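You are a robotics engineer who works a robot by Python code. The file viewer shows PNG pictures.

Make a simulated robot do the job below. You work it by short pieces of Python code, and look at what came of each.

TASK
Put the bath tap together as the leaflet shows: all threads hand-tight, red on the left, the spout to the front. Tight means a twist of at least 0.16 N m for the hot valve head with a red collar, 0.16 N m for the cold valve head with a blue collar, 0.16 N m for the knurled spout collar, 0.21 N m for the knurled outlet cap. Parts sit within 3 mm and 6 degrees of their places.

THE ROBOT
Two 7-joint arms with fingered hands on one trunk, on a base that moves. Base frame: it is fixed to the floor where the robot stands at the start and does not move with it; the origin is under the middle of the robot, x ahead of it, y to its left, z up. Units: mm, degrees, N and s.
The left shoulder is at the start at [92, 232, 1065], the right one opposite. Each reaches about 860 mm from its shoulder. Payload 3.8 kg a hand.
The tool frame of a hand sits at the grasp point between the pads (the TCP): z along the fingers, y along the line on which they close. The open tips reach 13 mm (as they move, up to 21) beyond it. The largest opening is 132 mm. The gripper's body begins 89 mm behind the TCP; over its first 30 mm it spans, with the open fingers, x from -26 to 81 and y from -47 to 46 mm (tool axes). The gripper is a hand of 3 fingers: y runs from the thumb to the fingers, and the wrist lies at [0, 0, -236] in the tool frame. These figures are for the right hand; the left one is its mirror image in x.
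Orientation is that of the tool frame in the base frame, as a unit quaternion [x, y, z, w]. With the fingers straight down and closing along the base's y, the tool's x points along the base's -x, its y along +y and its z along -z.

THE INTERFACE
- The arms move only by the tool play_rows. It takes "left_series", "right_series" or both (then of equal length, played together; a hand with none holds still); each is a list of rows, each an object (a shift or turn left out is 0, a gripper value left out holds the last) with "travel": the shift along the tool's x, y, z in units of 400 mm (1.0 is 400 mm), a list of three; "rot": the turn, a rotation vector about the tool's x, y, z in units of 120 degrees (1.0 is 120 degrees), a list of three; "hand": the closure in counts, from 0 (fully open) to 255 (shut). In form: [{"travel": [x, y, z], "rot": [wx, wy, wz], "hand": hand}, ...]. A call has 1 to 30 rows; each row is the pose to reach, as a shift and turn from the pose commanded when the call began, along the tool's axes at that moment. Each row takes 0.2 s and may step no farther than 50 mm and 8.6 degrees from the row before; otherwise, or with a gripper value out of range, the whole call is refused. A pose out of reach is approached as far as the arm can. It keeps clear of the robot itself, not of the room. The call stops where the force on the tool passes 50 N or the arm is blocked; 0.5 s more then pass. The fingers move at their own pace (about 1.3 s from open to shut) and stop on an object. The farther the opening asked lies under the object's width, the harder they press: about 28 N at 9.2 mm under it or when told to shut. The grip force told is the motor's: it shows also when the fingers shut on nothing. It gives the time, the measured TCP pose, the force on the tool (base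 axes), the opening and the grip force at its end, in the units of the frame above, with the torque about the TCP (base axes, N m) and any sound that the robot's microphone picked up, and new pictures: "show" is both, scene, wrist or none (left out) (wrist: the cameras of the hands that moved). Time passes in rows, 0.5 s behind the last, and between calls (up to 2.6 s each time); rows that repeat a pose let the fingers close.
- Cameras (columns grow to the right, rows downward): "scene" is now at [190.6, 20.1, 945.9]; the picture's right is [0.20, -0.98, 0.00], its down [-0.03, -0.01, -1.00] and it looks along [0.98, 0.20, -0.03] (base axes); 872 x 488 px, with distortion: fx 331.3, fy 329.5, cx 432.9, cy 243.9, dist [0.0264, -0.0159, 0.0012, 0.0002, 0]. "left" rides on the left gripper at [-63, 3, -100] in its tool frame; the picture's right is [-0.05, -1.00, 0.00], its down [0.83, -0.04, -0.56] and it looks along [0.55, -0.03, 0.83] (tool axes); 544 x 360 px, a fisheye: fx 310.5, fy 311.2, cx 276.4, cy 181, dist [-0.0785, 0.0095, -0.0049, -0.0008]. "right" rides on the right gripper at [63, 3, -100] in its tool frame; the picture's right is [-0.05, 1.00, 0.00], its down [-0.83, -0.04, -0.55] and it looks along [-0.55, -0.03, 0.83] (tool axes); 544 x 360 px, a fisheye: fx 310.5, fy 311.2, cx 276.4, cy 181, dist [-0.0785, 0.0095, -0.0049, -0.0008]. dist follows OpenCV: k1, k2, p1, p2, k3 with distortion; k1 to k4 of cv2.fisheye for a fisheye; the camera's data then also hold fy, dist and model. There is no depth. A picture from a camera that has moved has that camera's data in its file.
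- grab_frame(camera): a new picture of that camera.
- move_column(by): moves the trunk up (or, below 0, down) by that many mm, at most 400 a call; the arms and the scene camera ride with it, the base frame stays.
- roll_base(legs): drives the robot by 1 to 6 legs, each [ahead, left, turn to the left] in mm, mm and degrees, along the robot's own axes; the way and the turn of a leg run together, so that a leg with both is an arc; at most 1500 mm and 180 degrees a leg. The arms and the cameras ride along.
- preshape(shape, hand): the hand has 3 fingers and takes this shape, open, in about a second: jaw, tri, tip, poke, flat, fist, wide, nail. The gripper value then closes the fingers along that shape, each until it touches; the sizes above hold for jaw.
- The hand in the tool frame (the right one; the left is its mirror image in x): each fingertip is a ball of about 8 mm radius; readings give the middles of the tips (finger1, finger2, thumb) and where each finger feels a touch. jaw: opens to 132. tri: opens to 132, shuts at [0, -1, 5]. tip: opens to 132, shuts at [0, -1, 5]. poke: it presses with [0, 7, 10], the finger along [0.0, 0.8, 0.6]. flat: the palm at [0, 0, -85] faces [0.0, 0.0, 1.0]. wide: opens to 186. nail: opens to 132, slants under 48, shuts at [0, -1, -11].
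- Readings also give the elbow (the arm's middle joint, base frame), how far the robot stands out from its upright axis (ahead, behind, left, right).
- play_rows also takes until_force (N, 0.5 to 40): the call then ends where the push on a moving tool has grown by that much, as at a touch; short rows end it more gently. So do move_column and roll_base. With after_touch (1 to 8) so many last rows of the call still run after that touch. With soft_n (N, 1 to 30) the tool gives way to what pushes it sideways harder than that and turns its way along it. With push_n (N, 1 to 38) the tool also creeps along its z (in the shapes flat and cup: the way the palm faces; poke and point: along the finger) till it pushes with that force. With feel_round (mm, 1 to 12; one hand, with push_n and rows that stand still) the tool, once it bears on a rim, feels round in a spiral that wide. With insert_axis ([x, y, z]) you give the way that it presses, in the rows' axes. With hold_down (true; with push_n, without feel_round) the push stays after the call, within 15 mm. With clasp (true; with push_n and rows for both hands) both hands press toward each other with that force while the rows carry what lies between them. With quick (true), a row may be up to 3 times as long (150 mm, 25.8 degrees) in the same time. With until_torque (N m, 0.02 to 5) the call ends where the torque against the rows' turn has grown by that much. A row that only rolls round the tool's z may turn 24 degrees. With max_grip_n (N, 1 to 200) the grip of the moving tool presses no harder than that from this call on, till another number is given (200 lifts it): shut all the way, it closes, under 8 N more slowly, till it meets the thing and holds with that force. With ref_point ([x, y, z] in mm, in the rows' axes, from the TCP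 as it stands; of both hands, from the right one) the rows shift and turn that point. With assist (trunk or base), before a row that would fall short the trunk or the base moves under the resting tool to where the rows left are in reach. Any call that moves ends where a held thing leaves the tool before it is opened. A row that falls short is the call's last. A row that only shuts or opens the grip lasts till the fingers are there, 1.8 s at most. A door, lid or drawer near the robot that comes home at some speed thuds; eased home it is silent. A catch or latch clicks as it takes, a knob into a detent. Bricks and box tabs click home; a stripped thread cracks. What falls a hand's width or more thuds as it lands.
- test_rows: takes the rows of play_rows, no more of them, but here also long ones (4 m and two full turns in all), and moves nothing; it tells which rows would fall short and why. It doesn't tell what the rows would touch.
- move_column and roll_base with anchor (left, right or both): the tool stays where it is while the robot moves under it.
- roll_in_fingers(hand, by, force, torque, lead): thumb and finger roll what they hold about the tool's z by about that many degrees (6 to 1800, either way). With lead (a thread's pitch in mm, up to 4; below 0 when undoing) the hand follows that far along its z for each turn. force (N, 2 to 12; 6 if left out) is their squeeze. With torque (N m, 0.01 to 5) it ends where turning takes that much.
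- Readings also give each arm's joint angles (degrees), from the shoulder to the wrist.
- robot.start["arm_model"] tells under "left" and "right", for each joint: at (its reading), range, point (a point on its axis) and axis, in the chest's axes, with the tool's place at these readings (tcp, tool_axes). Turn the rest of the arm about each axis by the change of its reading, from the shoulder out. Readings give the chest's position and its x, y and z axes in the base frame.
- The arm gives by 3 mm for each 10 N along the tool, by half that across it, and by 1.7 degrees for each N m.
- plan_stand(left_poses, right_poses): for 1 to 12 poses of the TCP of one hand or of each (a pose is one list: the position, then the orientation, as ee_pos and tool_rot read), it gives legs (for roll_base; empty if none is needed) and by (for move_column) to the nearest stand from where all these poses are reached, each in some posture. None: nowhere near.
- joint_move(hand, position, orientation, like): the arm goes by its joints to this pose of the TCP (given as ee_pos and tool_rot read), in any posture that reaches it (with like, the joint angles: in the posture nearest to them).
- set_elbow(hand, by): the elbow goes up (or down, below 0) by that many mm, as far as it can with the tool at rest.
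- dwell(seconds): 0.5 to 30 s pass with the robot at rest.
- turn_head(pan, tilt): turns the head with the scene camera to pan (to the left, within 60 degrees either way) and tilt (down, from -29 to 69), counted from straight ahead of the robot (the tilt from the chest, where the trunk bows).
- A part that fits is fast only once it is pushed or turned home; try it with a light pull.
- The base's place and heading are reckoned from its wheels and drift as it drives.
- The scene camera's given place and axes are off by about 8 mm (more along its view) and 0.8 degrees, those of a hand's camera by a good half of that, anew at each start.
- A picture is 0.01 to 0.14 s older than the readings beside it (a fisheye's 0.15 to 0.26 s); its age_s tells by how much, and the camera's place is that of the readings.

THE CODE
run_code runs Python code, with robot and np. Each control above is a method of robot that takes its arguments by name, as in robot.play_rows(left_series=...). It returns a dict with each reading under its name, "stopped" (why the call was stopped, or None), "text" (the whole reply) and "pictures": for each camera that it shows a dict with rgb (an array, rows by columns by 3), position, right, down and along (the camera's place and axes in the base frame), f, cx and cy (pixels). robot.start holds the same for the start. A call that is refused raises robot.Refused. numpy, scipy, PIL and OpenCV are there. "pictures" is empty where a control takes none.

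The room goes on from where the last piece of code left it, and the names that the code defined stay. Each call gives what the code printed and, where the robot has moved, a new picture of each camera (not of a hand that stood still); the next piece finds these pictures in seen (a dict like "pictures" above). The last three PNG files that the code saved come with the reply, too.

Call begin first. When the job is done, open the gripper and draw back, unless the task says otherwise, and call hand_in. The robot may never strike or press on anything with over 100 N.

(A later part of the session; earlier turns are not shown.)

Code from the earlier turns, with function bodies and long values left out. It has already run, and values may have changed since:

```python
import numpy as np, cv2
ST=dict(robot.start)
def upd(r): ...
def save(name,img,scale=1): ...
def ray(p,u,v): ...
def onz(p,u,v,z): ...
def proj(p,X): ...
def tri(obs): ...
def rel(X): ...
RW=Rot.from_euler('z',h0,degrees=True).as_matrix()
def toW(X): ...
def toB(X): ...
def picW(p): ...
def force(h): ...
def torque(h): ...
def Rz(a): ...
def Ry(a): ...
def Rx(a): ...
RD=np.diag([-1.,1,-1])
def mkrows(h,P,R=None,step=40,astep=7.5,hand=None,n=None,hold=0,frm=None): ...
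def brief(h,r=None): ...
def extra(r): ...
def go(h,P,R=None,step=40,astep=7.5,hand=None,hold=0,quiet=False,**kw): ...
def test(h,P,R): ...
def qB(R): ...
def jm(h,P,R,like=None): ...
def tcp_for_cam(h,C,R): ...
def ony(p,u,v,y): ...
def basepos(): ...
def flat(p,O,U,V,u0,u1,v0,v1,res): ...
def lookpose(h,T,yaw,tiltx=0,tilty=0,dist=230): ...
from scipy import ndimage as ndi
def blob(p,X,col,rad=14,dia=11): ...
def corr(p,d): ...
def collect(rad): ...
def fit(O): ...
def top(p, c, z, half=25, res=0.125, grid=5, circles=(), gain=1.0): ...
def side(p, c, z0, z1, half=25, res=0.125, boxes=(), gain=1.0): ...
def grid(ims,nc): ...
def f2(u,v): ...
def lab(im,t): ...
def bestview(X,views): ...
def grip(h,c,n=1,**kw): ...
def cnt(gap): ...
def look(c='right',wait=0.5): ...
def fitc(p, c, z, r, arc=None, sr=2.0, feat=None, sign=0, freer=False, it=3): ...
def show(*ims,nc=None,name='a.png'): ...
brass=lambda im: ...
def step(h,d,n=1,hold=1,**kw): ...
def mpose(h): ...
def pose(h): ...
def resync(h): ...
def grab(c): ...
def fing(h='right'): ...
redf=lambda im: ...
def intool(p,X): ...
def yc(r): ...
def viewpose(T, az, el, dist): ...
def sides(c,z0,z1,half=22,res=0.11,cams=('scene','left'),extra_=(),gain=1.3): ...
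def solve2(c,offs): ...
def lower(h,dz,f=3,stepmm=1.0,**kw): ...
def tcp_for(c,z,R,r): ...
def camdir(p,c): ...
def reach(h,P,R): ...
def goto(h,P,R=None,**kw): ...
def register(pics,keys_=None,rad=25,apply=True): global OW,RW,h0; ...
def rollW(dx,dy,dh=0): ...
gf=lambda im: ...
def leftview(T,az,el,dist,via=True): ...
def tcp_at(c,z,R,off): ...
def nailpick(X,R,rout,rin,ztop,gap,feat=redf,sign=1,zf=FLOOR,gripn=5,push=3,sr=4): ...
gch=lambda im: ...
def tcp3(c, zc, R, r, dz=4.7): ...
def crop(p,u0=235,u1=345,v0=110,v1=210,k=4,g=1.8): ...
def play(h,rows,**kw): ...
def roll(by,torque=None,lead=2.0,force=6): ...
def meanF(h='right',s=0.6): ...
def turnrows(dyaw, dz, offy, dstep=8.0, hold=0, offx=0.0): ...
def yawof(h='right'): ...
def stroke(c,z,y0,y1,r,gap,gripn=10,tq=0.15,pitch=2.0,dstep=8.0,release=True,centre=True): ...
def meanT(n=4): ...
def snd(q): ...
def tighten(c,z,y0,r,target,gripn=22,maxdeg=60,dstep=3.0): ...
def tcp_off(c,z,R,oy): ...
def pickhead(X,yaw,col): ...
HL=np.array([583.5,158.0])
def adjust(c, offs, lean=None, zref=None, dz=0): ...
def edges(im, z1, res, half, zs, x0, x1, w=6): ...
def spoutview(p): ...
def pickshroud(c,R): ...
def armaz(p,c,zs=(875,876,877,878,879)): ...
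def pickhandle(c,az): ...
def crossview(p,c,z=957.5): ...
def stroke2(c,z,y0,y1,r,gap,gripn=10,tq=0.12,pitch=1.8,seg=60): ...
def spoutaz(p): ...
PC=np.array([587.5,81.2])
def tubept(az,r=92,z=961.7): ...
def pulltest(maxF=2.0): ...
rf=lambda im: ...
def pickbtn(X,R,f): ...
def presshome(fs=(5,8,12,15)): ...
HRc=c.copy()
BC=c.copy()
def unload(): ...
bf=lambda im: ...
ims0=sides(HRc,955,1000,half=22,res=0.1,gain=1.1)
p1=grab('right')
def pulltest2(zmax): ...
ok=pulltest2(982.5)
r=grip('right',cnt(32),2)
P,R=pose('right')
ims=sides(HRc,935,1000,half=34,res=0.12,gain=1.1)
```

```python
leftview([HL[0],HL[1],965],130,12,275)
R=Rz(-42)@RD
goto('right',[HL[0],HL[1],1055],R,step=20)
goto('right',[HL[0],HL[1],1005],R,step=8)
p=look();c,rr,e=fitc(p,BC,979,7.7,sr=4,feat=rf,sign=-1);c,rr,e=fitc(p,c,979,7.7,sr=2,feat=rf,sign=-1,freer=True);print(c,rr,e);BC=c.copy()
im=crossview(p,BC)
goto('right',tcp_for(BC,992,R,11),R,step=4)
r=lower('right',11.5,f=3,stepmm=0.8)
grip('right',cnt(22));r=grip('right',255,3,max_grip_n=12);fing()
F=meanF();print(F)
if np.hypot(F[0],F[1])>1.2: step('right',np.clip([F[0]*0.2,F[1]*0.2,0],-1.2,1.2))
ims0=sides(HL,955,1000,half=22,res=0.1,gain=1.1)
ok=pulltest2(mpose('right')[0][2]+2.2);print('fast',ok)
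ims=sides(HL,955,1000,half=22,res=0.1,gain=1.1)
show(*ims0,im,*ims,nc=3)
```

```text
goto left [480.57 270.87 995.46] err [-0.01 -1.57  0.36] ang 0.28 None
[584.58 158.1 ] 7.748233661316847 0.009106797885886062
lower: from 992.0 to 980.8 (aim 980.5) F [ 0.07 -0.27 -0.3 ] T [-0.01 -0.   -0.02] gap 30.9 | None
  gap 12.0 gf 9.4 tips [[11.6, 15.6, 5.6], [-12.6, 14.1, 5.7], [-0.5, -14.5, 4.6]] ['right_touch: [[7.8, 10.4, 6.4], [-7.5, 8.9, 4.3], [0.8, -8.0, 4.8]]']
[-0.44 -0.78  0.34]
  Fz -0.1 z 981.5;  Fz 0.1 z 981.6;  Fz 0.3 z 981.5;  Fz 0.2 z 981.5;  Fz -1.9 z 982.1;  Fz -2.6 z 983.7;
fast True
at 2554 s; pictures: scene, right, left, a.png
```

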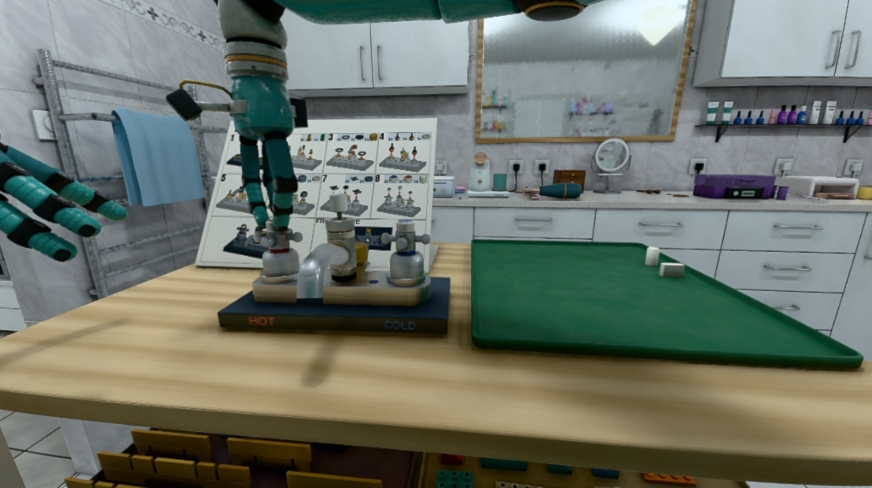

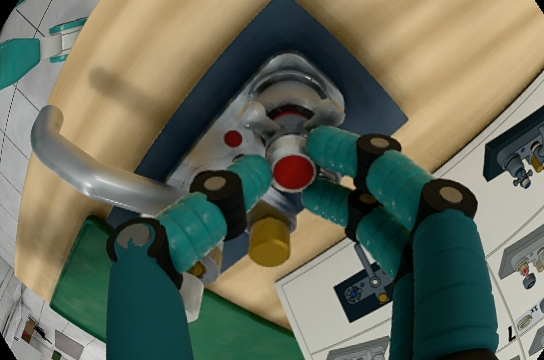

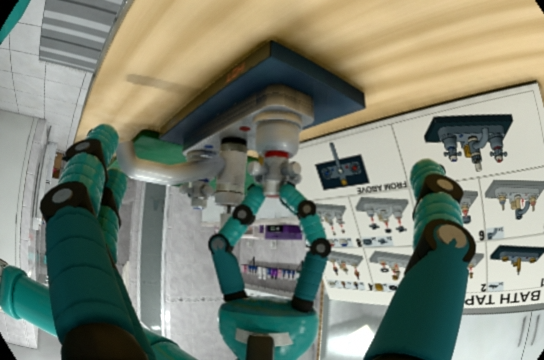

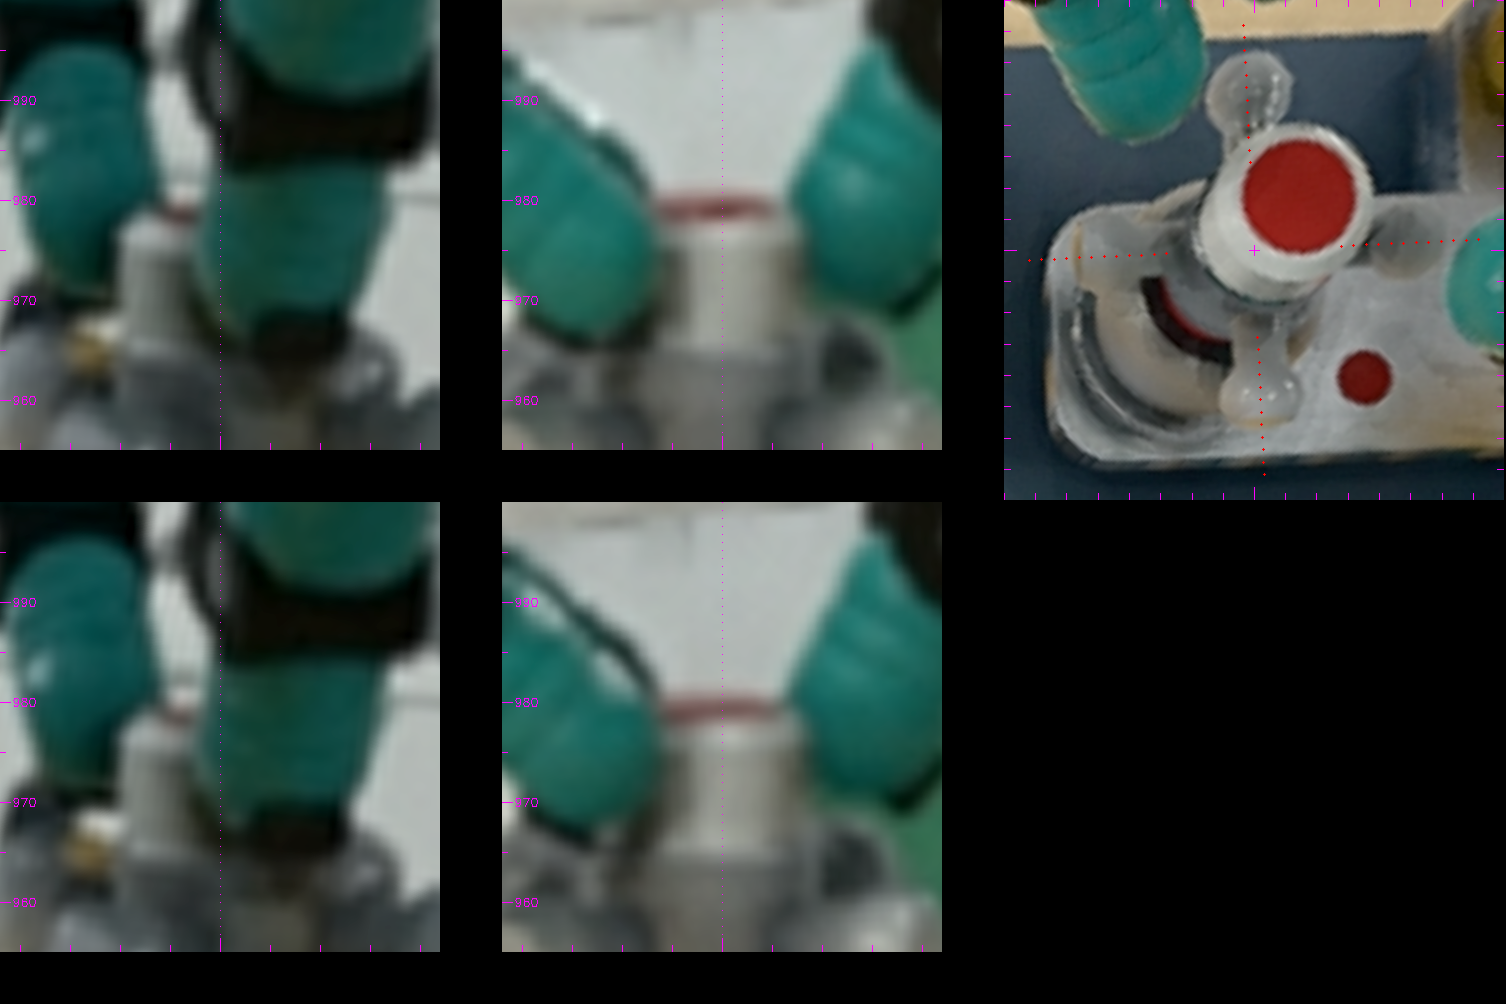

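```python
print(meanF())
r=play('right',[{}]*8,push_n=3);print(snd(r))
r=grip('right',255,2,max_grip_n=18,push_n=3);fing()
r=play('right',[{}]*20,push_n=13);print(mpose('right')[0],RW.T@np.array(ST['right_mean force']),snd(r),r['stopped']);fing()
for i in range(22):
    F=meanF();z=mpose('right')[0][2];print('  F',F,'z %.1f'%z,snd(ST))
    if F[2]<-3 or z>984.5: break
    R_=mpose('right')[1];d=R_.T@np.array([np.clip(F[0]*0.12,-.4,.4),np.clip(F[1]*0.12,-.4,.4),1.6 if F[2]>4 else 0.6])
    r=upd(robot.play_rows(right_series=[{'travel':list(map(float,d/400))}]*2))
resync('right')
ims=sides(HL,955,1000,half=22,res=0.1,gain=1.1)
show(*ims)
```

```text
[-0.68 -1.02 -2.5 ]
[]
  gap 12.1 gf 17.7 tips [[11.8, 15.0, 4.7], [-11.8, 13.1, 3.5], [1.0, -14.3, 4.6]] ['right_touch: [[7.8, 11.2, 4.6], [-7.4, 9.6, 5.0], [0.9, -7.6, 4.9]]']
[582.62 156.14 980.2 ] [ 0.59 -1.36 12.18] [] None
  gap 13.1 gf 17.5 tips [[11.8, 15.0, 4.7], [-11.8, 13.1, 3.5], [1.0, -14.3, 4.6]] ['right_touch: [[7.9, 11.1, 4.6], [-8.0, 9.1, 5.2], [-0.1, -7.7, 3.6]]']
  F [ 0.3  -1.49 12.81] z 980.2 []
  F [ 0.3  -0.73 10.31] z 980.3 []
  F [ 0.54 -0.68  6.4 ] z 981.0 []
  F [0.74 0.9  5.47] z 981.2 []
  F [ 0.09 -0.22  3.66] z 981.4 []
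  F [0.46 1.38 3.79] z 981.5 []
  F [-1.89 -0.15  2.64] z 982.2 []
  F [-0.6   0.45  1.96] z 982.2 []
  F [-0.09  0.26  0.55] z 982.4 []
  F [2.08 0.7  0.09] z 982.4 []
  F [ 0.79 -2.31 -0.6 ] z 982.7 []
  F [ 0.25 -1.   -0.89] z 982.8 []
  F [-0.47 -0.07 -2.36] z 983.9 []
  F [-0.64 -0.24 -3.45] z 984.2 []
at 2577 s; pictures: scene, a.png
```

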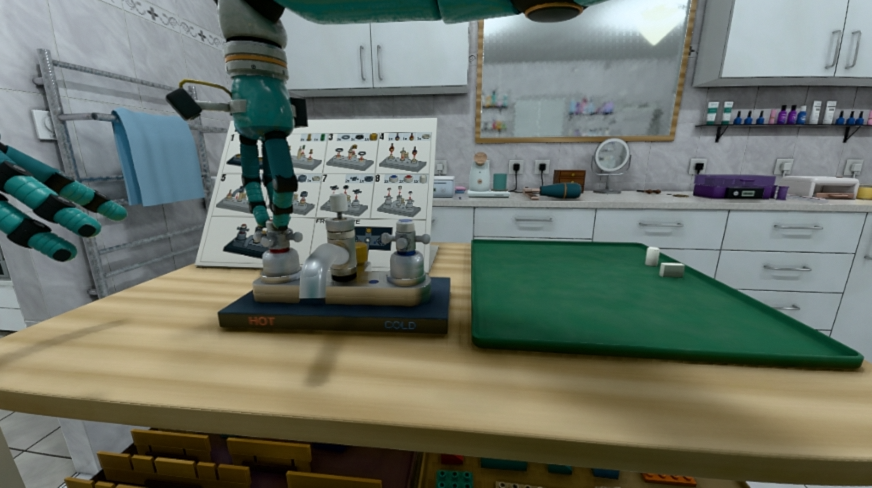

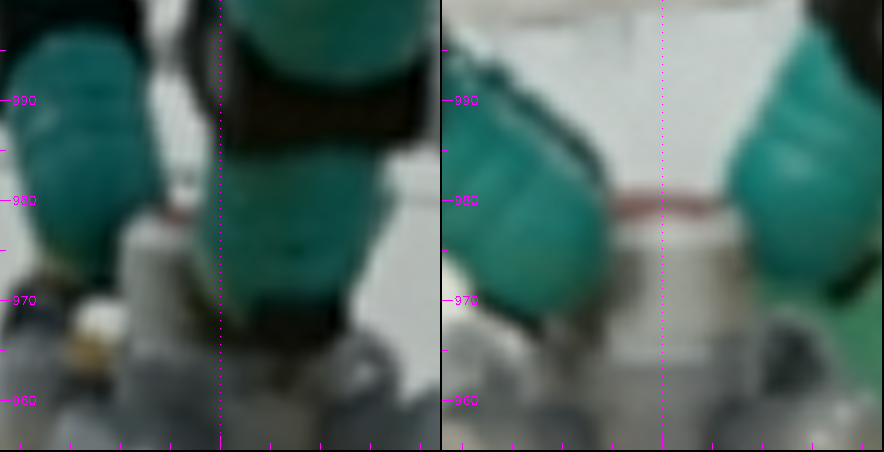

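```python
step('right',[0,0,-1.2])
r=grip('right',cnt(45),2);print(snd(r))
def twisttest(c):
    R=Rz(-42.4)@RD;resync('right')
    goto('right',tcp_off(c,982,R,-5.3),R,step=4)
    r=lower('right',20,f=3,stepmm=1.2);assert not r['stopped']
    T0,F0=meanT(3)
    grip('right',cnt(36));r=grip('right',255,3,max_grip_n=8);fing();F=meanF()
    if np.hypot(F[0],F[1])>1.0: step('right',np.clip([F[0]*0.2,F[1]*0.2,0],-1.2,1.2))
    def tz():
        T,F=meanT(4);o=pose('right')[1]@[0,-5.3,0];return (T-T0)[2]-np.cross(o/1000,F-F0)[2],F
    print('0',tz());tot=0
    for i in range(3):
        q=play('right',turnrows(-1.5,0,-5.3,dstep=0.75,hold=1));tot+=1.5;t,F=tz();print(tot,'Tz %.3f'%t,F,snd(q))
        if t>0.08: break
    pa=grab('right')
    q=play('right',turnrows(tot,0,-5.3,dstep=0.75,hold=1));print('back',tz(),yawof())
    grip('right',cnt(45),2);resync('right');P,R=pose('right')
    go('right',[P[0],P[1],1012],step=5,until_force=4,quiet=True)
    p=look();return crossview(pa,c),crossview(p,c)
a,b=twisttest(BC)
show(a,b)
```

```text
[]
lower: from 982.2 to 962.1 (aim 962.2) F [-0.77 -0.13  0.3 ] T [ 0.    0.02 -0.05] gap 44.7 | None
  gap 30.7 gf 8.3 tips [[11.8, 21.5, 5.1], [-11.4, 22.5, 4.4], [0.0, -23.9, 4.5]] ['right_touch: [[13.9, 17.3, 3.5], [-13.6, 17.2, 4.4], [-0.7, -17.9, 4.3]]']
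0 (np.float64(0.01247013192998762), array([-0.44, -0.27,  0.04]))
1.5 Tz 0.030 [-0.34 -0.    0.01] []
3.0 Tz 0.035 [-0.05  0.25  0.11] []
4.5 Tz 0.018 [1.16 0.63 0.6 ] []
back (np.float64(-0.0008742250763969627), array([2.04, 1.48, 0.1 ])) -42.72588167145471
at 2608 s; pictures: scene, right, a.png
```

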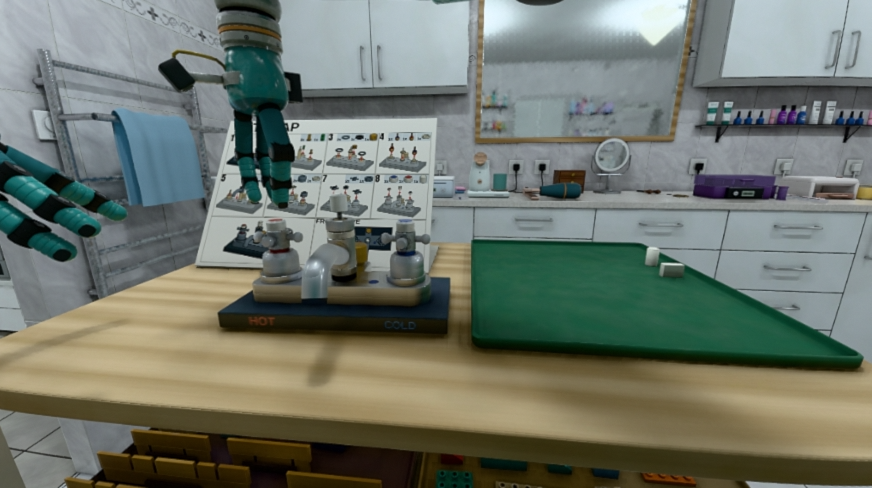

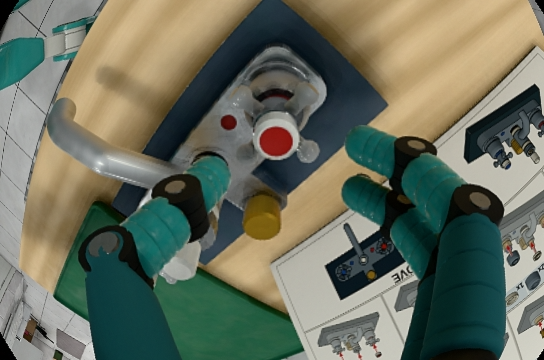

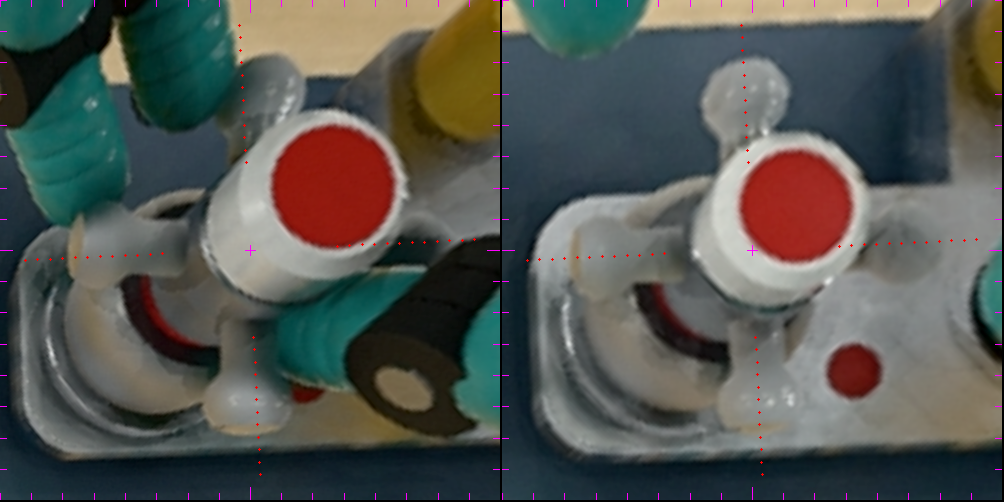

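```python
P,R=pose('right')
goto('right',[P[0],P[1],1060],R,step=12)
goto('right',[HRc[0],HRc[1],1060],R,step=20)
goto('right',[HRc[0],HRc[1],1005],R,step=8)
p=look();c,rr,e=fitc(p,HRc,979,7.7,sr=4,feat=bf,sign=-1);c,rr,e=fitc(p,c,979,7.7,sr=2,feat=bf,sign=-1,freer=True);print(c,rr,e);BCc=c.copy()
a,b=twisttest(BCc)
show(a,b)
```

```text
[590.88   1.71] 7.718727189395944 0.00975193283347578
lower: from 982.0 to 961.6 (aim 962.0) F [-0.06  0.5  -0.3 ] T [-0.01 -0.03 -0.06] gap 44.6 | None
  gap 30.4 gf 7.7 tips [[12.2, 24.8, 4.9], [-12.0, 23.4, 4.8], [-0.4, -23.2, 4.4]] ['right_touch: [[13.5, 18.0, 4.6], [-12.7, 17.4, 3.9], [-0.3, -16.8, 4.1]]']
0 (np.float64(-0.004946928402115005), array([-0.12, -0.06,  0.16]))
1.5 Tz 0.013 [-0.62  0.29 -0.06] []
3.0 Tz 0.037 [-0.56 -0.04  0.2 ] []
4.5 Tz 0.029 [-0.73 -0.11 -2.18] []
back (np.float64(-0.006307103543379578), array([-0.9, -0.6, -2.6])) -42.1560194177027
at 2645 s; pictures: scene, right, a.png
```

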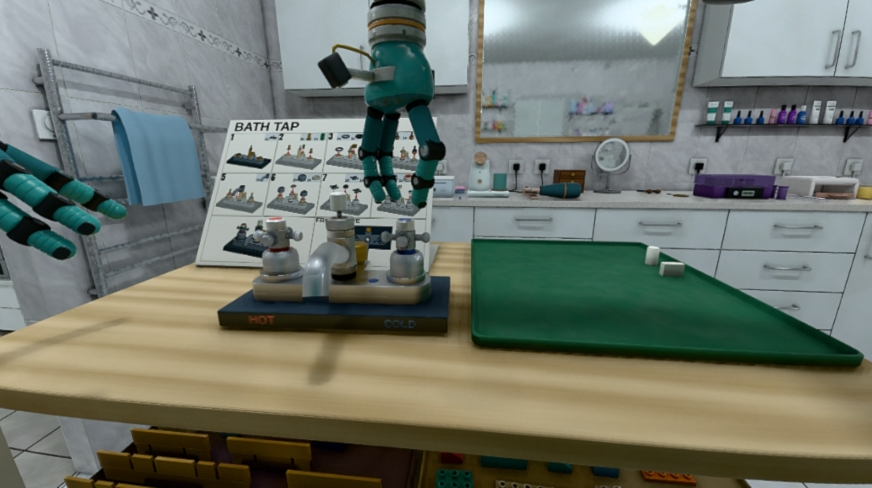

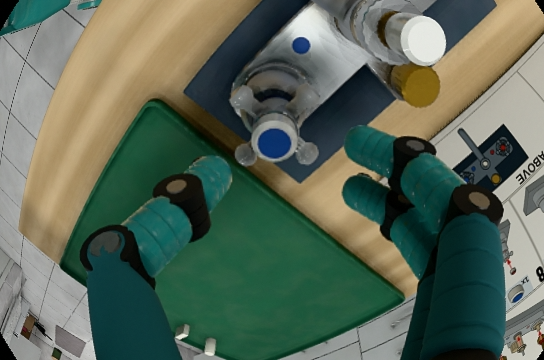

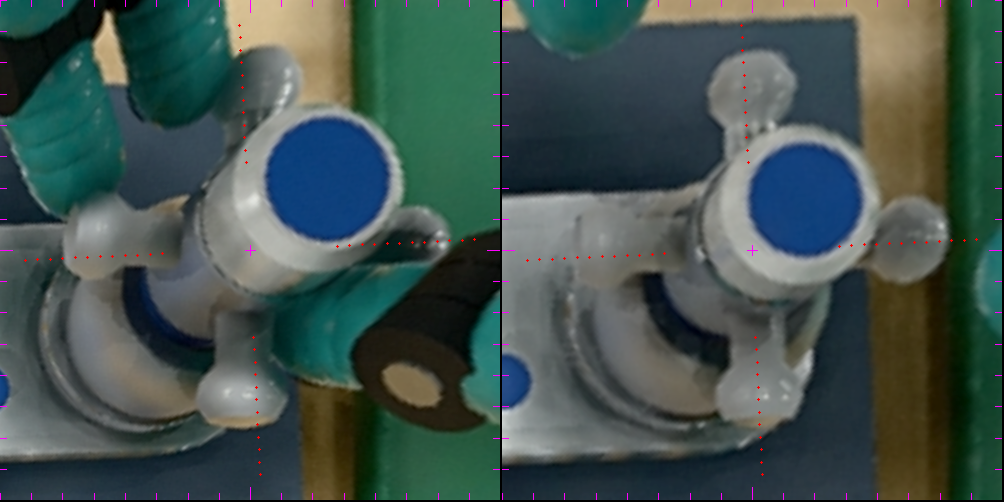

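```python
P,R=pose('right')
goto('right',[P[0],P[1],1065],R,step=12)
goto('right',[535,78,1065],Rz(2.6)@Ry(15)@RD,step=15)
def spoutaz2(p,pr=True):
    # spout direction against the line of the two buttons / dots
    cp,rr,e=fitc(p,PC,980,16.1,sr=3)
    out=[]
    for t in (72,80,88,96,104):
        X0=np.array([cp[0]-t,cp[1],957.]);s=np.arange(-40,26,0.1)
        px=proj(p,X0+np.outer(s,[0,1,0])).astype(np.float32)
        v=cv2.remap(p['rgb'].astype(np.float32),px[None,:,0],px[None,:,1],cv2.INTER_CUBIC)[0]
        f=(v[:,0]-v[:,2])/(v.sum(1)/3+10);g=ndi.gaussian_filter1d(f,4,order=1)
        out.append((t,s[g.argmin()],s[g.argmax()]))
    out=np.array(out);m=out[:,1:].mean(1);az=180+np.degrees(np.arctan2(-m,out[:,0]))
    # front edge of the blue base plate
    E=[]
    for y in np.r_[np.arange(-35,50,5),np.arange(115,195,5)]:
        s=np.arange(505,560,0.1);px=proj(p,np.c_[s,np.full(len(s),y),np.full(len(s),880.)]).astype(np.float32)
        v=cv2.remap(p['rgb'].astype(np.float32),px[None,:,0],px[None,:,1],cv2.INTER_CUBIC)[0]
        g=ndi.gaussian_filter1d(v[:,0],5,order=1);E.append((y,s[g.argmin()]))
    E=np.array(E);k=np.ones(len(E),bool)
    for _ in range(4):
        a=np.polyfit(E[k,0],E[k,1],1);r_=E[:,1]-np.polyval(a,E[:,0]);k=np.abs(r_)<max(0.5,2*np.median(np.abs(r_)))
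    body=180-np.degrees(np.arctan(a[0]))
    if pr: print('t %.0f'%ST['clock'],'post',cp,'spout',az.round(1),'slope az %.1f'%(180+np.degrees(np.arctan(-np.polyfit(out[:,0],m,1)[0]))),'body %.2f'%body,k.sum())
    return float(np.median(az)),body,cp
p=look();az,body,cp=spoutaz2(p)
im=spoutview(p)
upd(robot.dwell(seconds=30));p=grab('right');spoutaz2(p)
show(im)
```

```text
t 2651 post [587.13  80.93] spout [191.  191.  191.2 191.2 191. ] slope az 191.1 body 182.27 29
t 2681 post [587.18  80.9 ] spout [191.  191.  191.3 191.2 191. ] slope az 191.2 body 182.26 29
at 2681 s; pictures: scene, right, a.png
```

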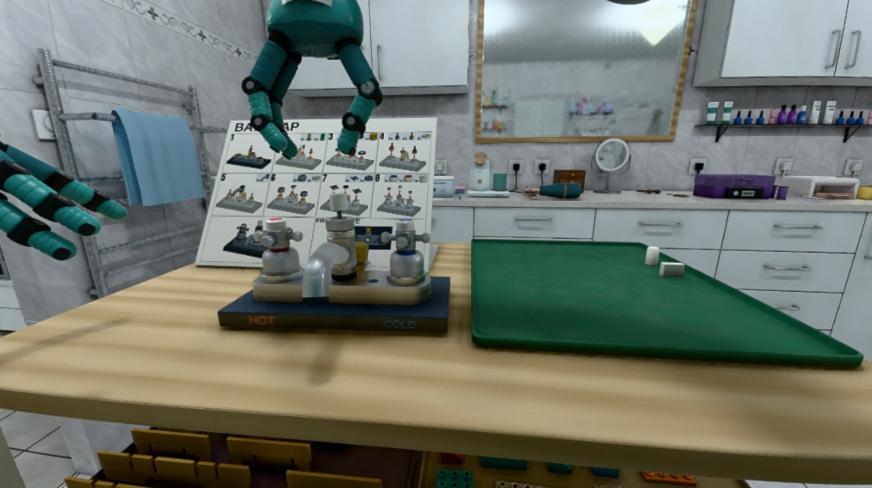

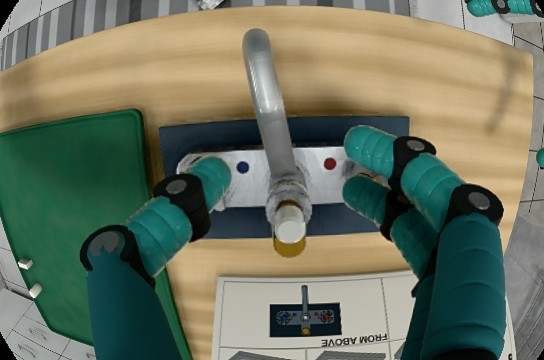

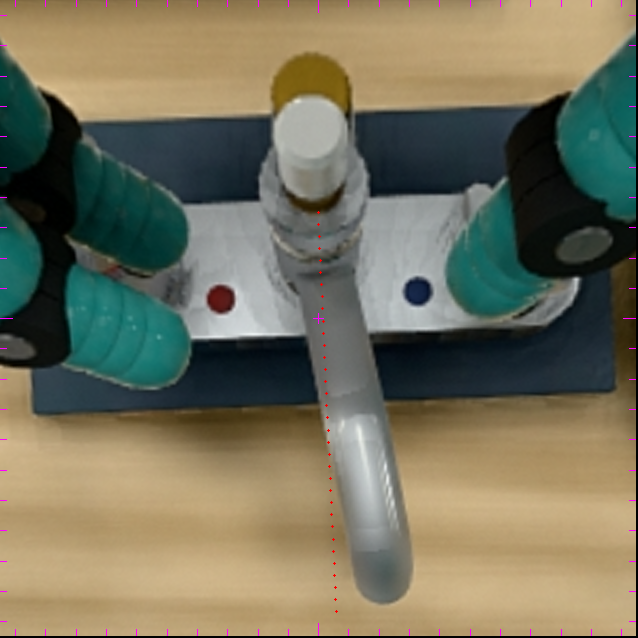

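```python
PC=cp.copy()
R=Rz(az-180)@RD
grip('right',cnt(36))
goto('right',tubept(az,z=1030),R,step=12)
goto('right',tubept(az,z=985),R,step=6)
r=lower('right',23.5,f=3,stepmm=1.5);assert not r['stopped']
grip('right',cnt(26));r=grip('right',255,3,max_grip_n=6);fing();print(meanF())
piv=np.array([PC[0],PC[1],0]);Q=Rz((181.6-az)/3)
for i in range(3):
    P,R=pose('right');r=play('right',mkrows('right',piv+Q@(P-piv),Q@R,n=5,hold=1),until_force=5);F=meanF();print(r['stopped'],mpose('right')[0],F,snd(r))
    if np.linalg.norm(F)>1.2: step('right',np.clip([F[0]*0.2,0,F[2]*0.25],-1,1))
grip('right',cnt(42),2);resync('right');P,R=pose('right')
go('right',[P[0],P[1],1030],step=8,until_force=5,quiet=True)
goto('right',[535,78,1065],Rz(2.6)@Ry(15)@RD,step=15)
p=look();az,body,cp=spoutaz2(p)
im=spoutview(p)
upd(robot.dwell(seconds=30));p=grab('right');spoutaz2(p)
show(im)
```

```text
lower: from 984.8 to 960.8 (aim 961.3) F [ 0.31 -0.06  0.6 ] T [0.01 0.03 0.02] gap 36.9 | None
  gap 15.3 gf 6.0 tips [[11.8, 15.7, 4.0], [-12.5, 15.4, 6.3], [0.2, -17.0, 4.2]] ['right_touch: [[11.6, 9.4, 5.1], [-10.8, 9.6, 4.4], [-0.1, -11.5, 4.0]]']
[-0.02  0.07  0.23]
None [495.8   67.69 961.7 ] [-0.24  0.03  0.09] []
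None [495.22  74.48 960.4 ] [ 0.29 -0.16  0.19] []
None [493.51  80.32 960.3 ] [ 0.75 -0.62  0.08] []
t 2709 post [587.22  80.33] spout [182.  181.8 181.7 181.8 182. ] slope az 181.9 body 182.35 28
t 2739 post [587.45  80.36] spout [182.1 181.8 181.7 181.7 181.9] slope az 181.5 body 182.34 28
at 2739 s; pictures: scene, a.png
```

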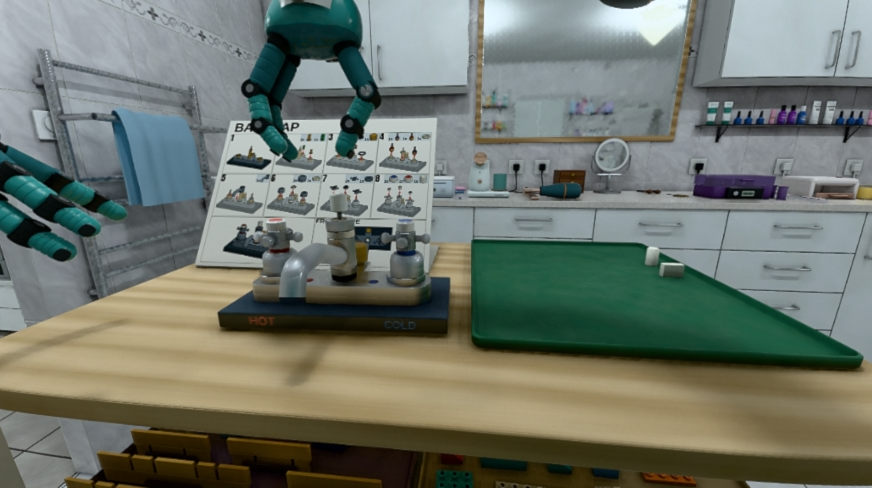

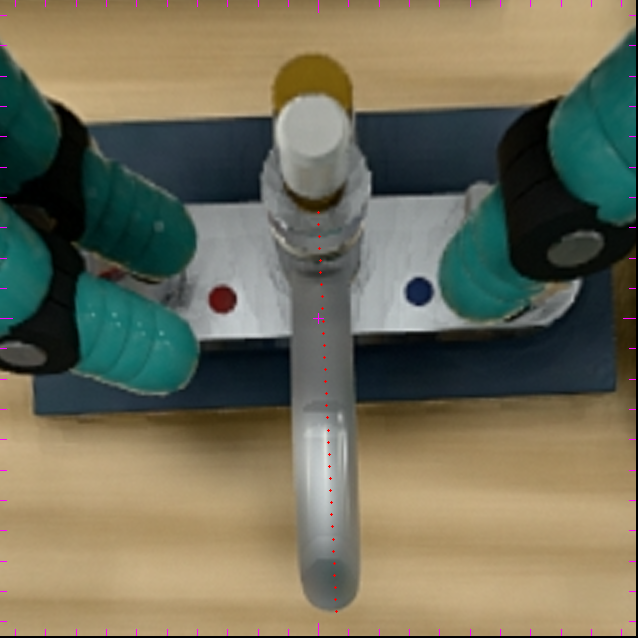

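```python
r=upd(robot.preshape(shape='jaw',hand='right'));resync('right')
grip('right',0,1,max_grip_n=200)
goto('right',[545,78,1105],Rz(2.6)@Ry(15)@RD,step=12)
p=look()
imt=top(p,[565,80],957,half=135,res=0.4,grid=10,gain=1.15)
ims=[side(grab('left'),PC,895,1020,half=110,res=0.3,gain=1.1),side(grab('scene'),PC,895,1020,half=115,res=0.3,gain=1.15)]
goto('right',[560,-120,1105],Rz(-20)@RD,step=25)
goto('right',[600,-300,1060],Rz(-30)@RD,step=25)
P,R=pose('left');goto('left',P+[-90,70,70],R,step=20)
upd(robot.dwell(seconds=20));ps=grab('scene')
imf=side(ps,PC,860,1020,half=140,res=0.33,gain=1.15)
print(pose('right')[0],pose('left')[0],ST['right_finger_gap'],ST['left_finger_gap'],force('right'),force('left'))
show(imt,imf,*ims,nc=2)
```

```text
[ 599.9  -299.98 1059.86] [ 390.15  340.28 1064.78] 131.9 131.9 [-0.73 -0.27 -0.2 ] [-0.31  0.06  0.1 ]
at 2772 s; pictures: scene, right, left, a.png
```

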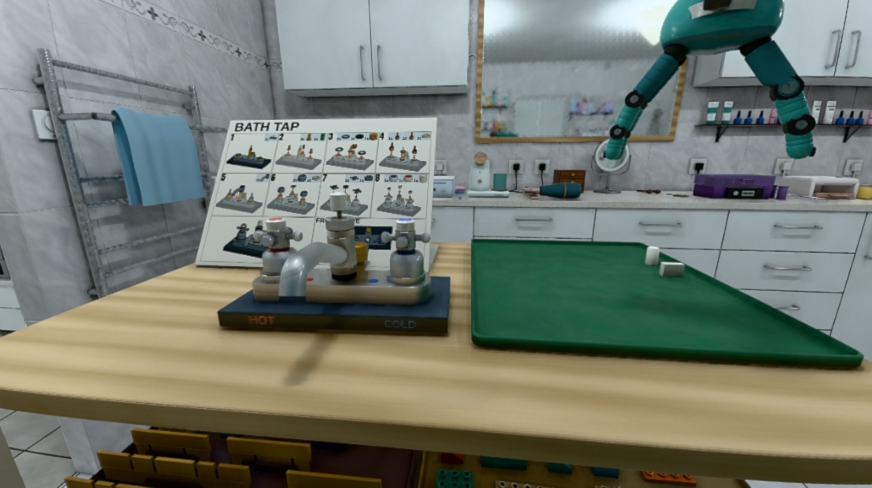

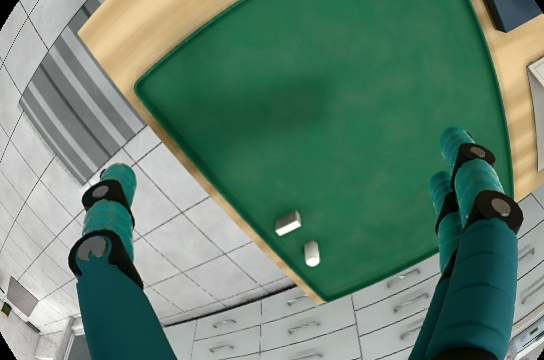

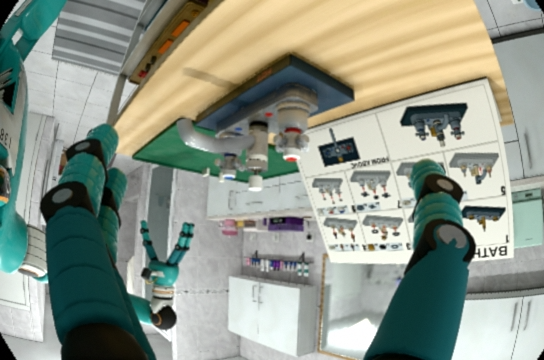

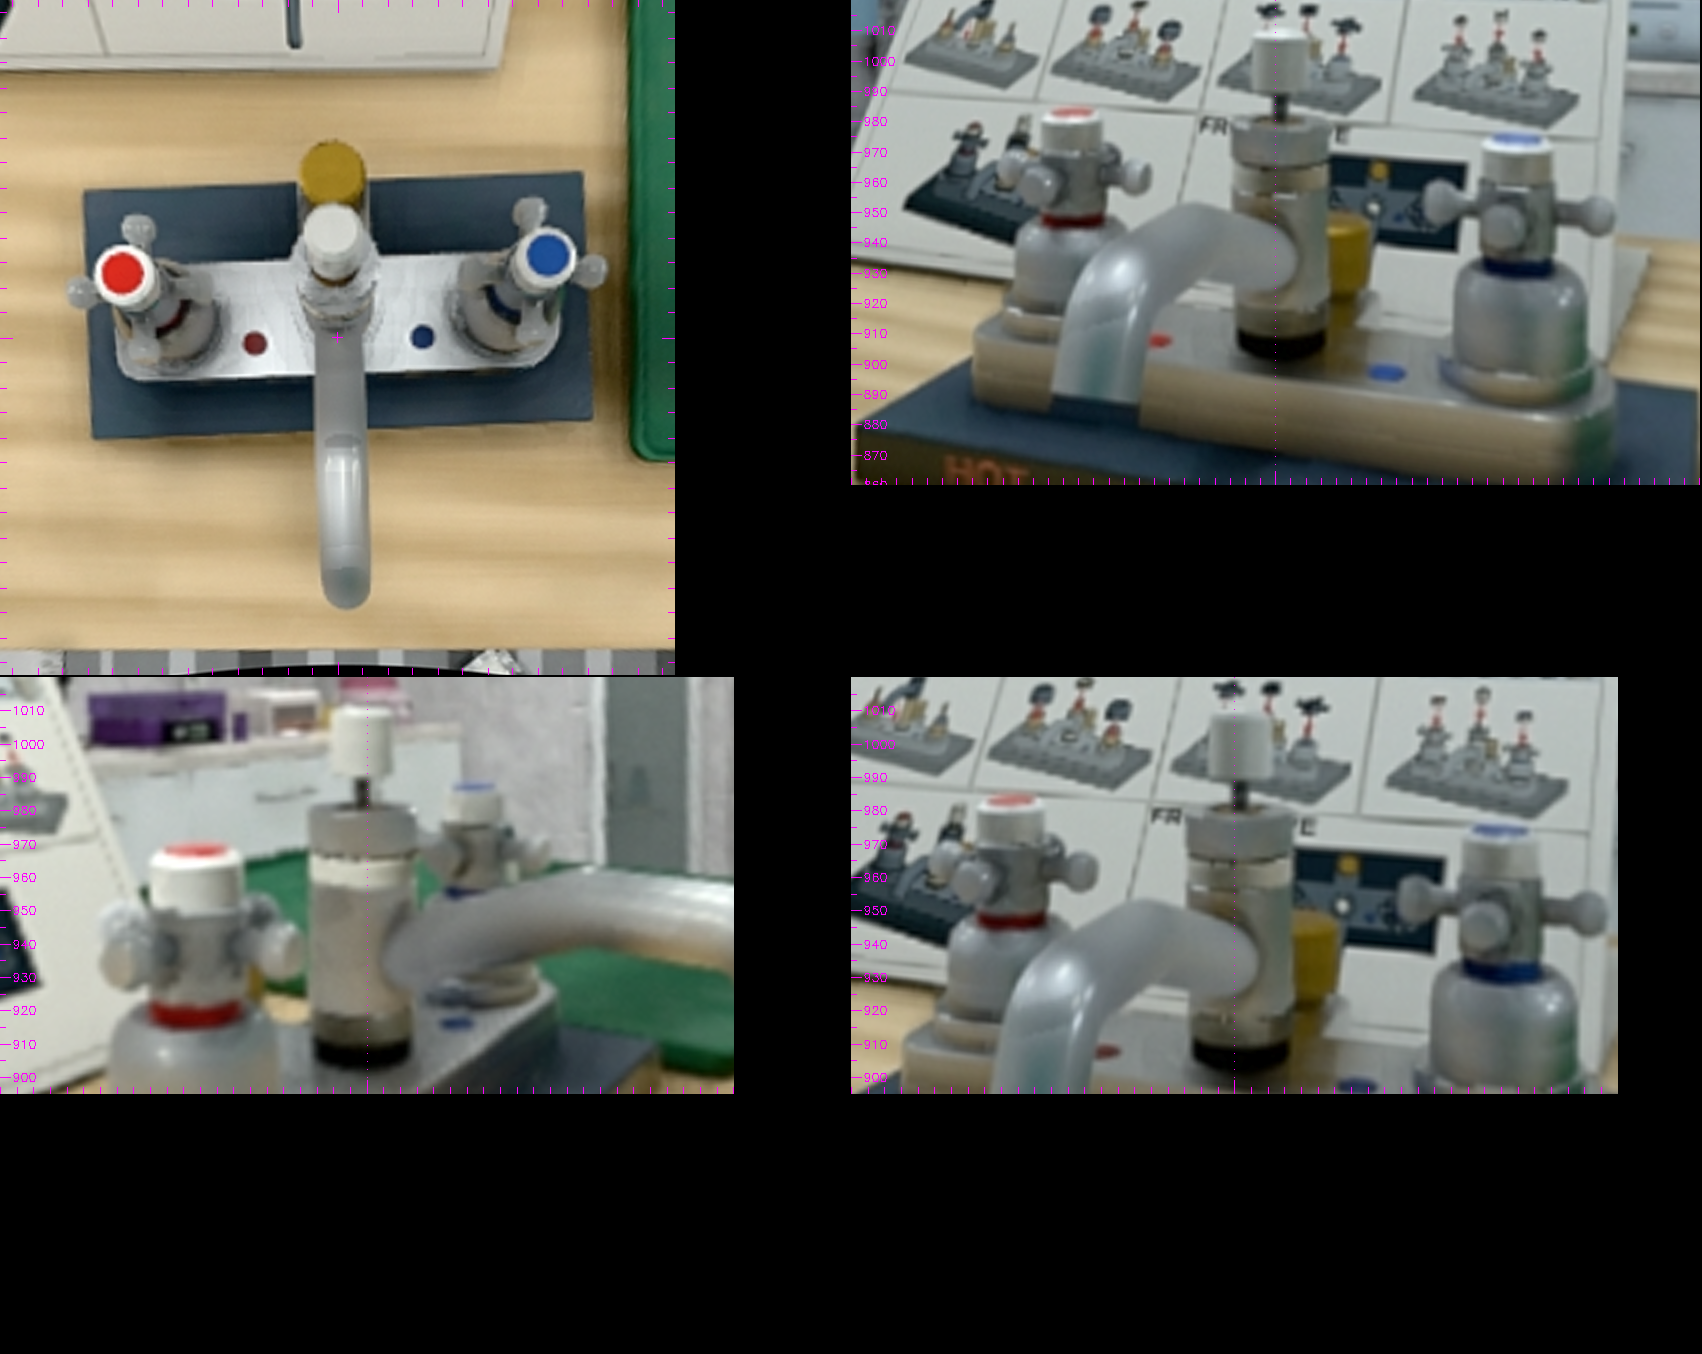

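Request:
hand_in()

```text
Handed in.
```

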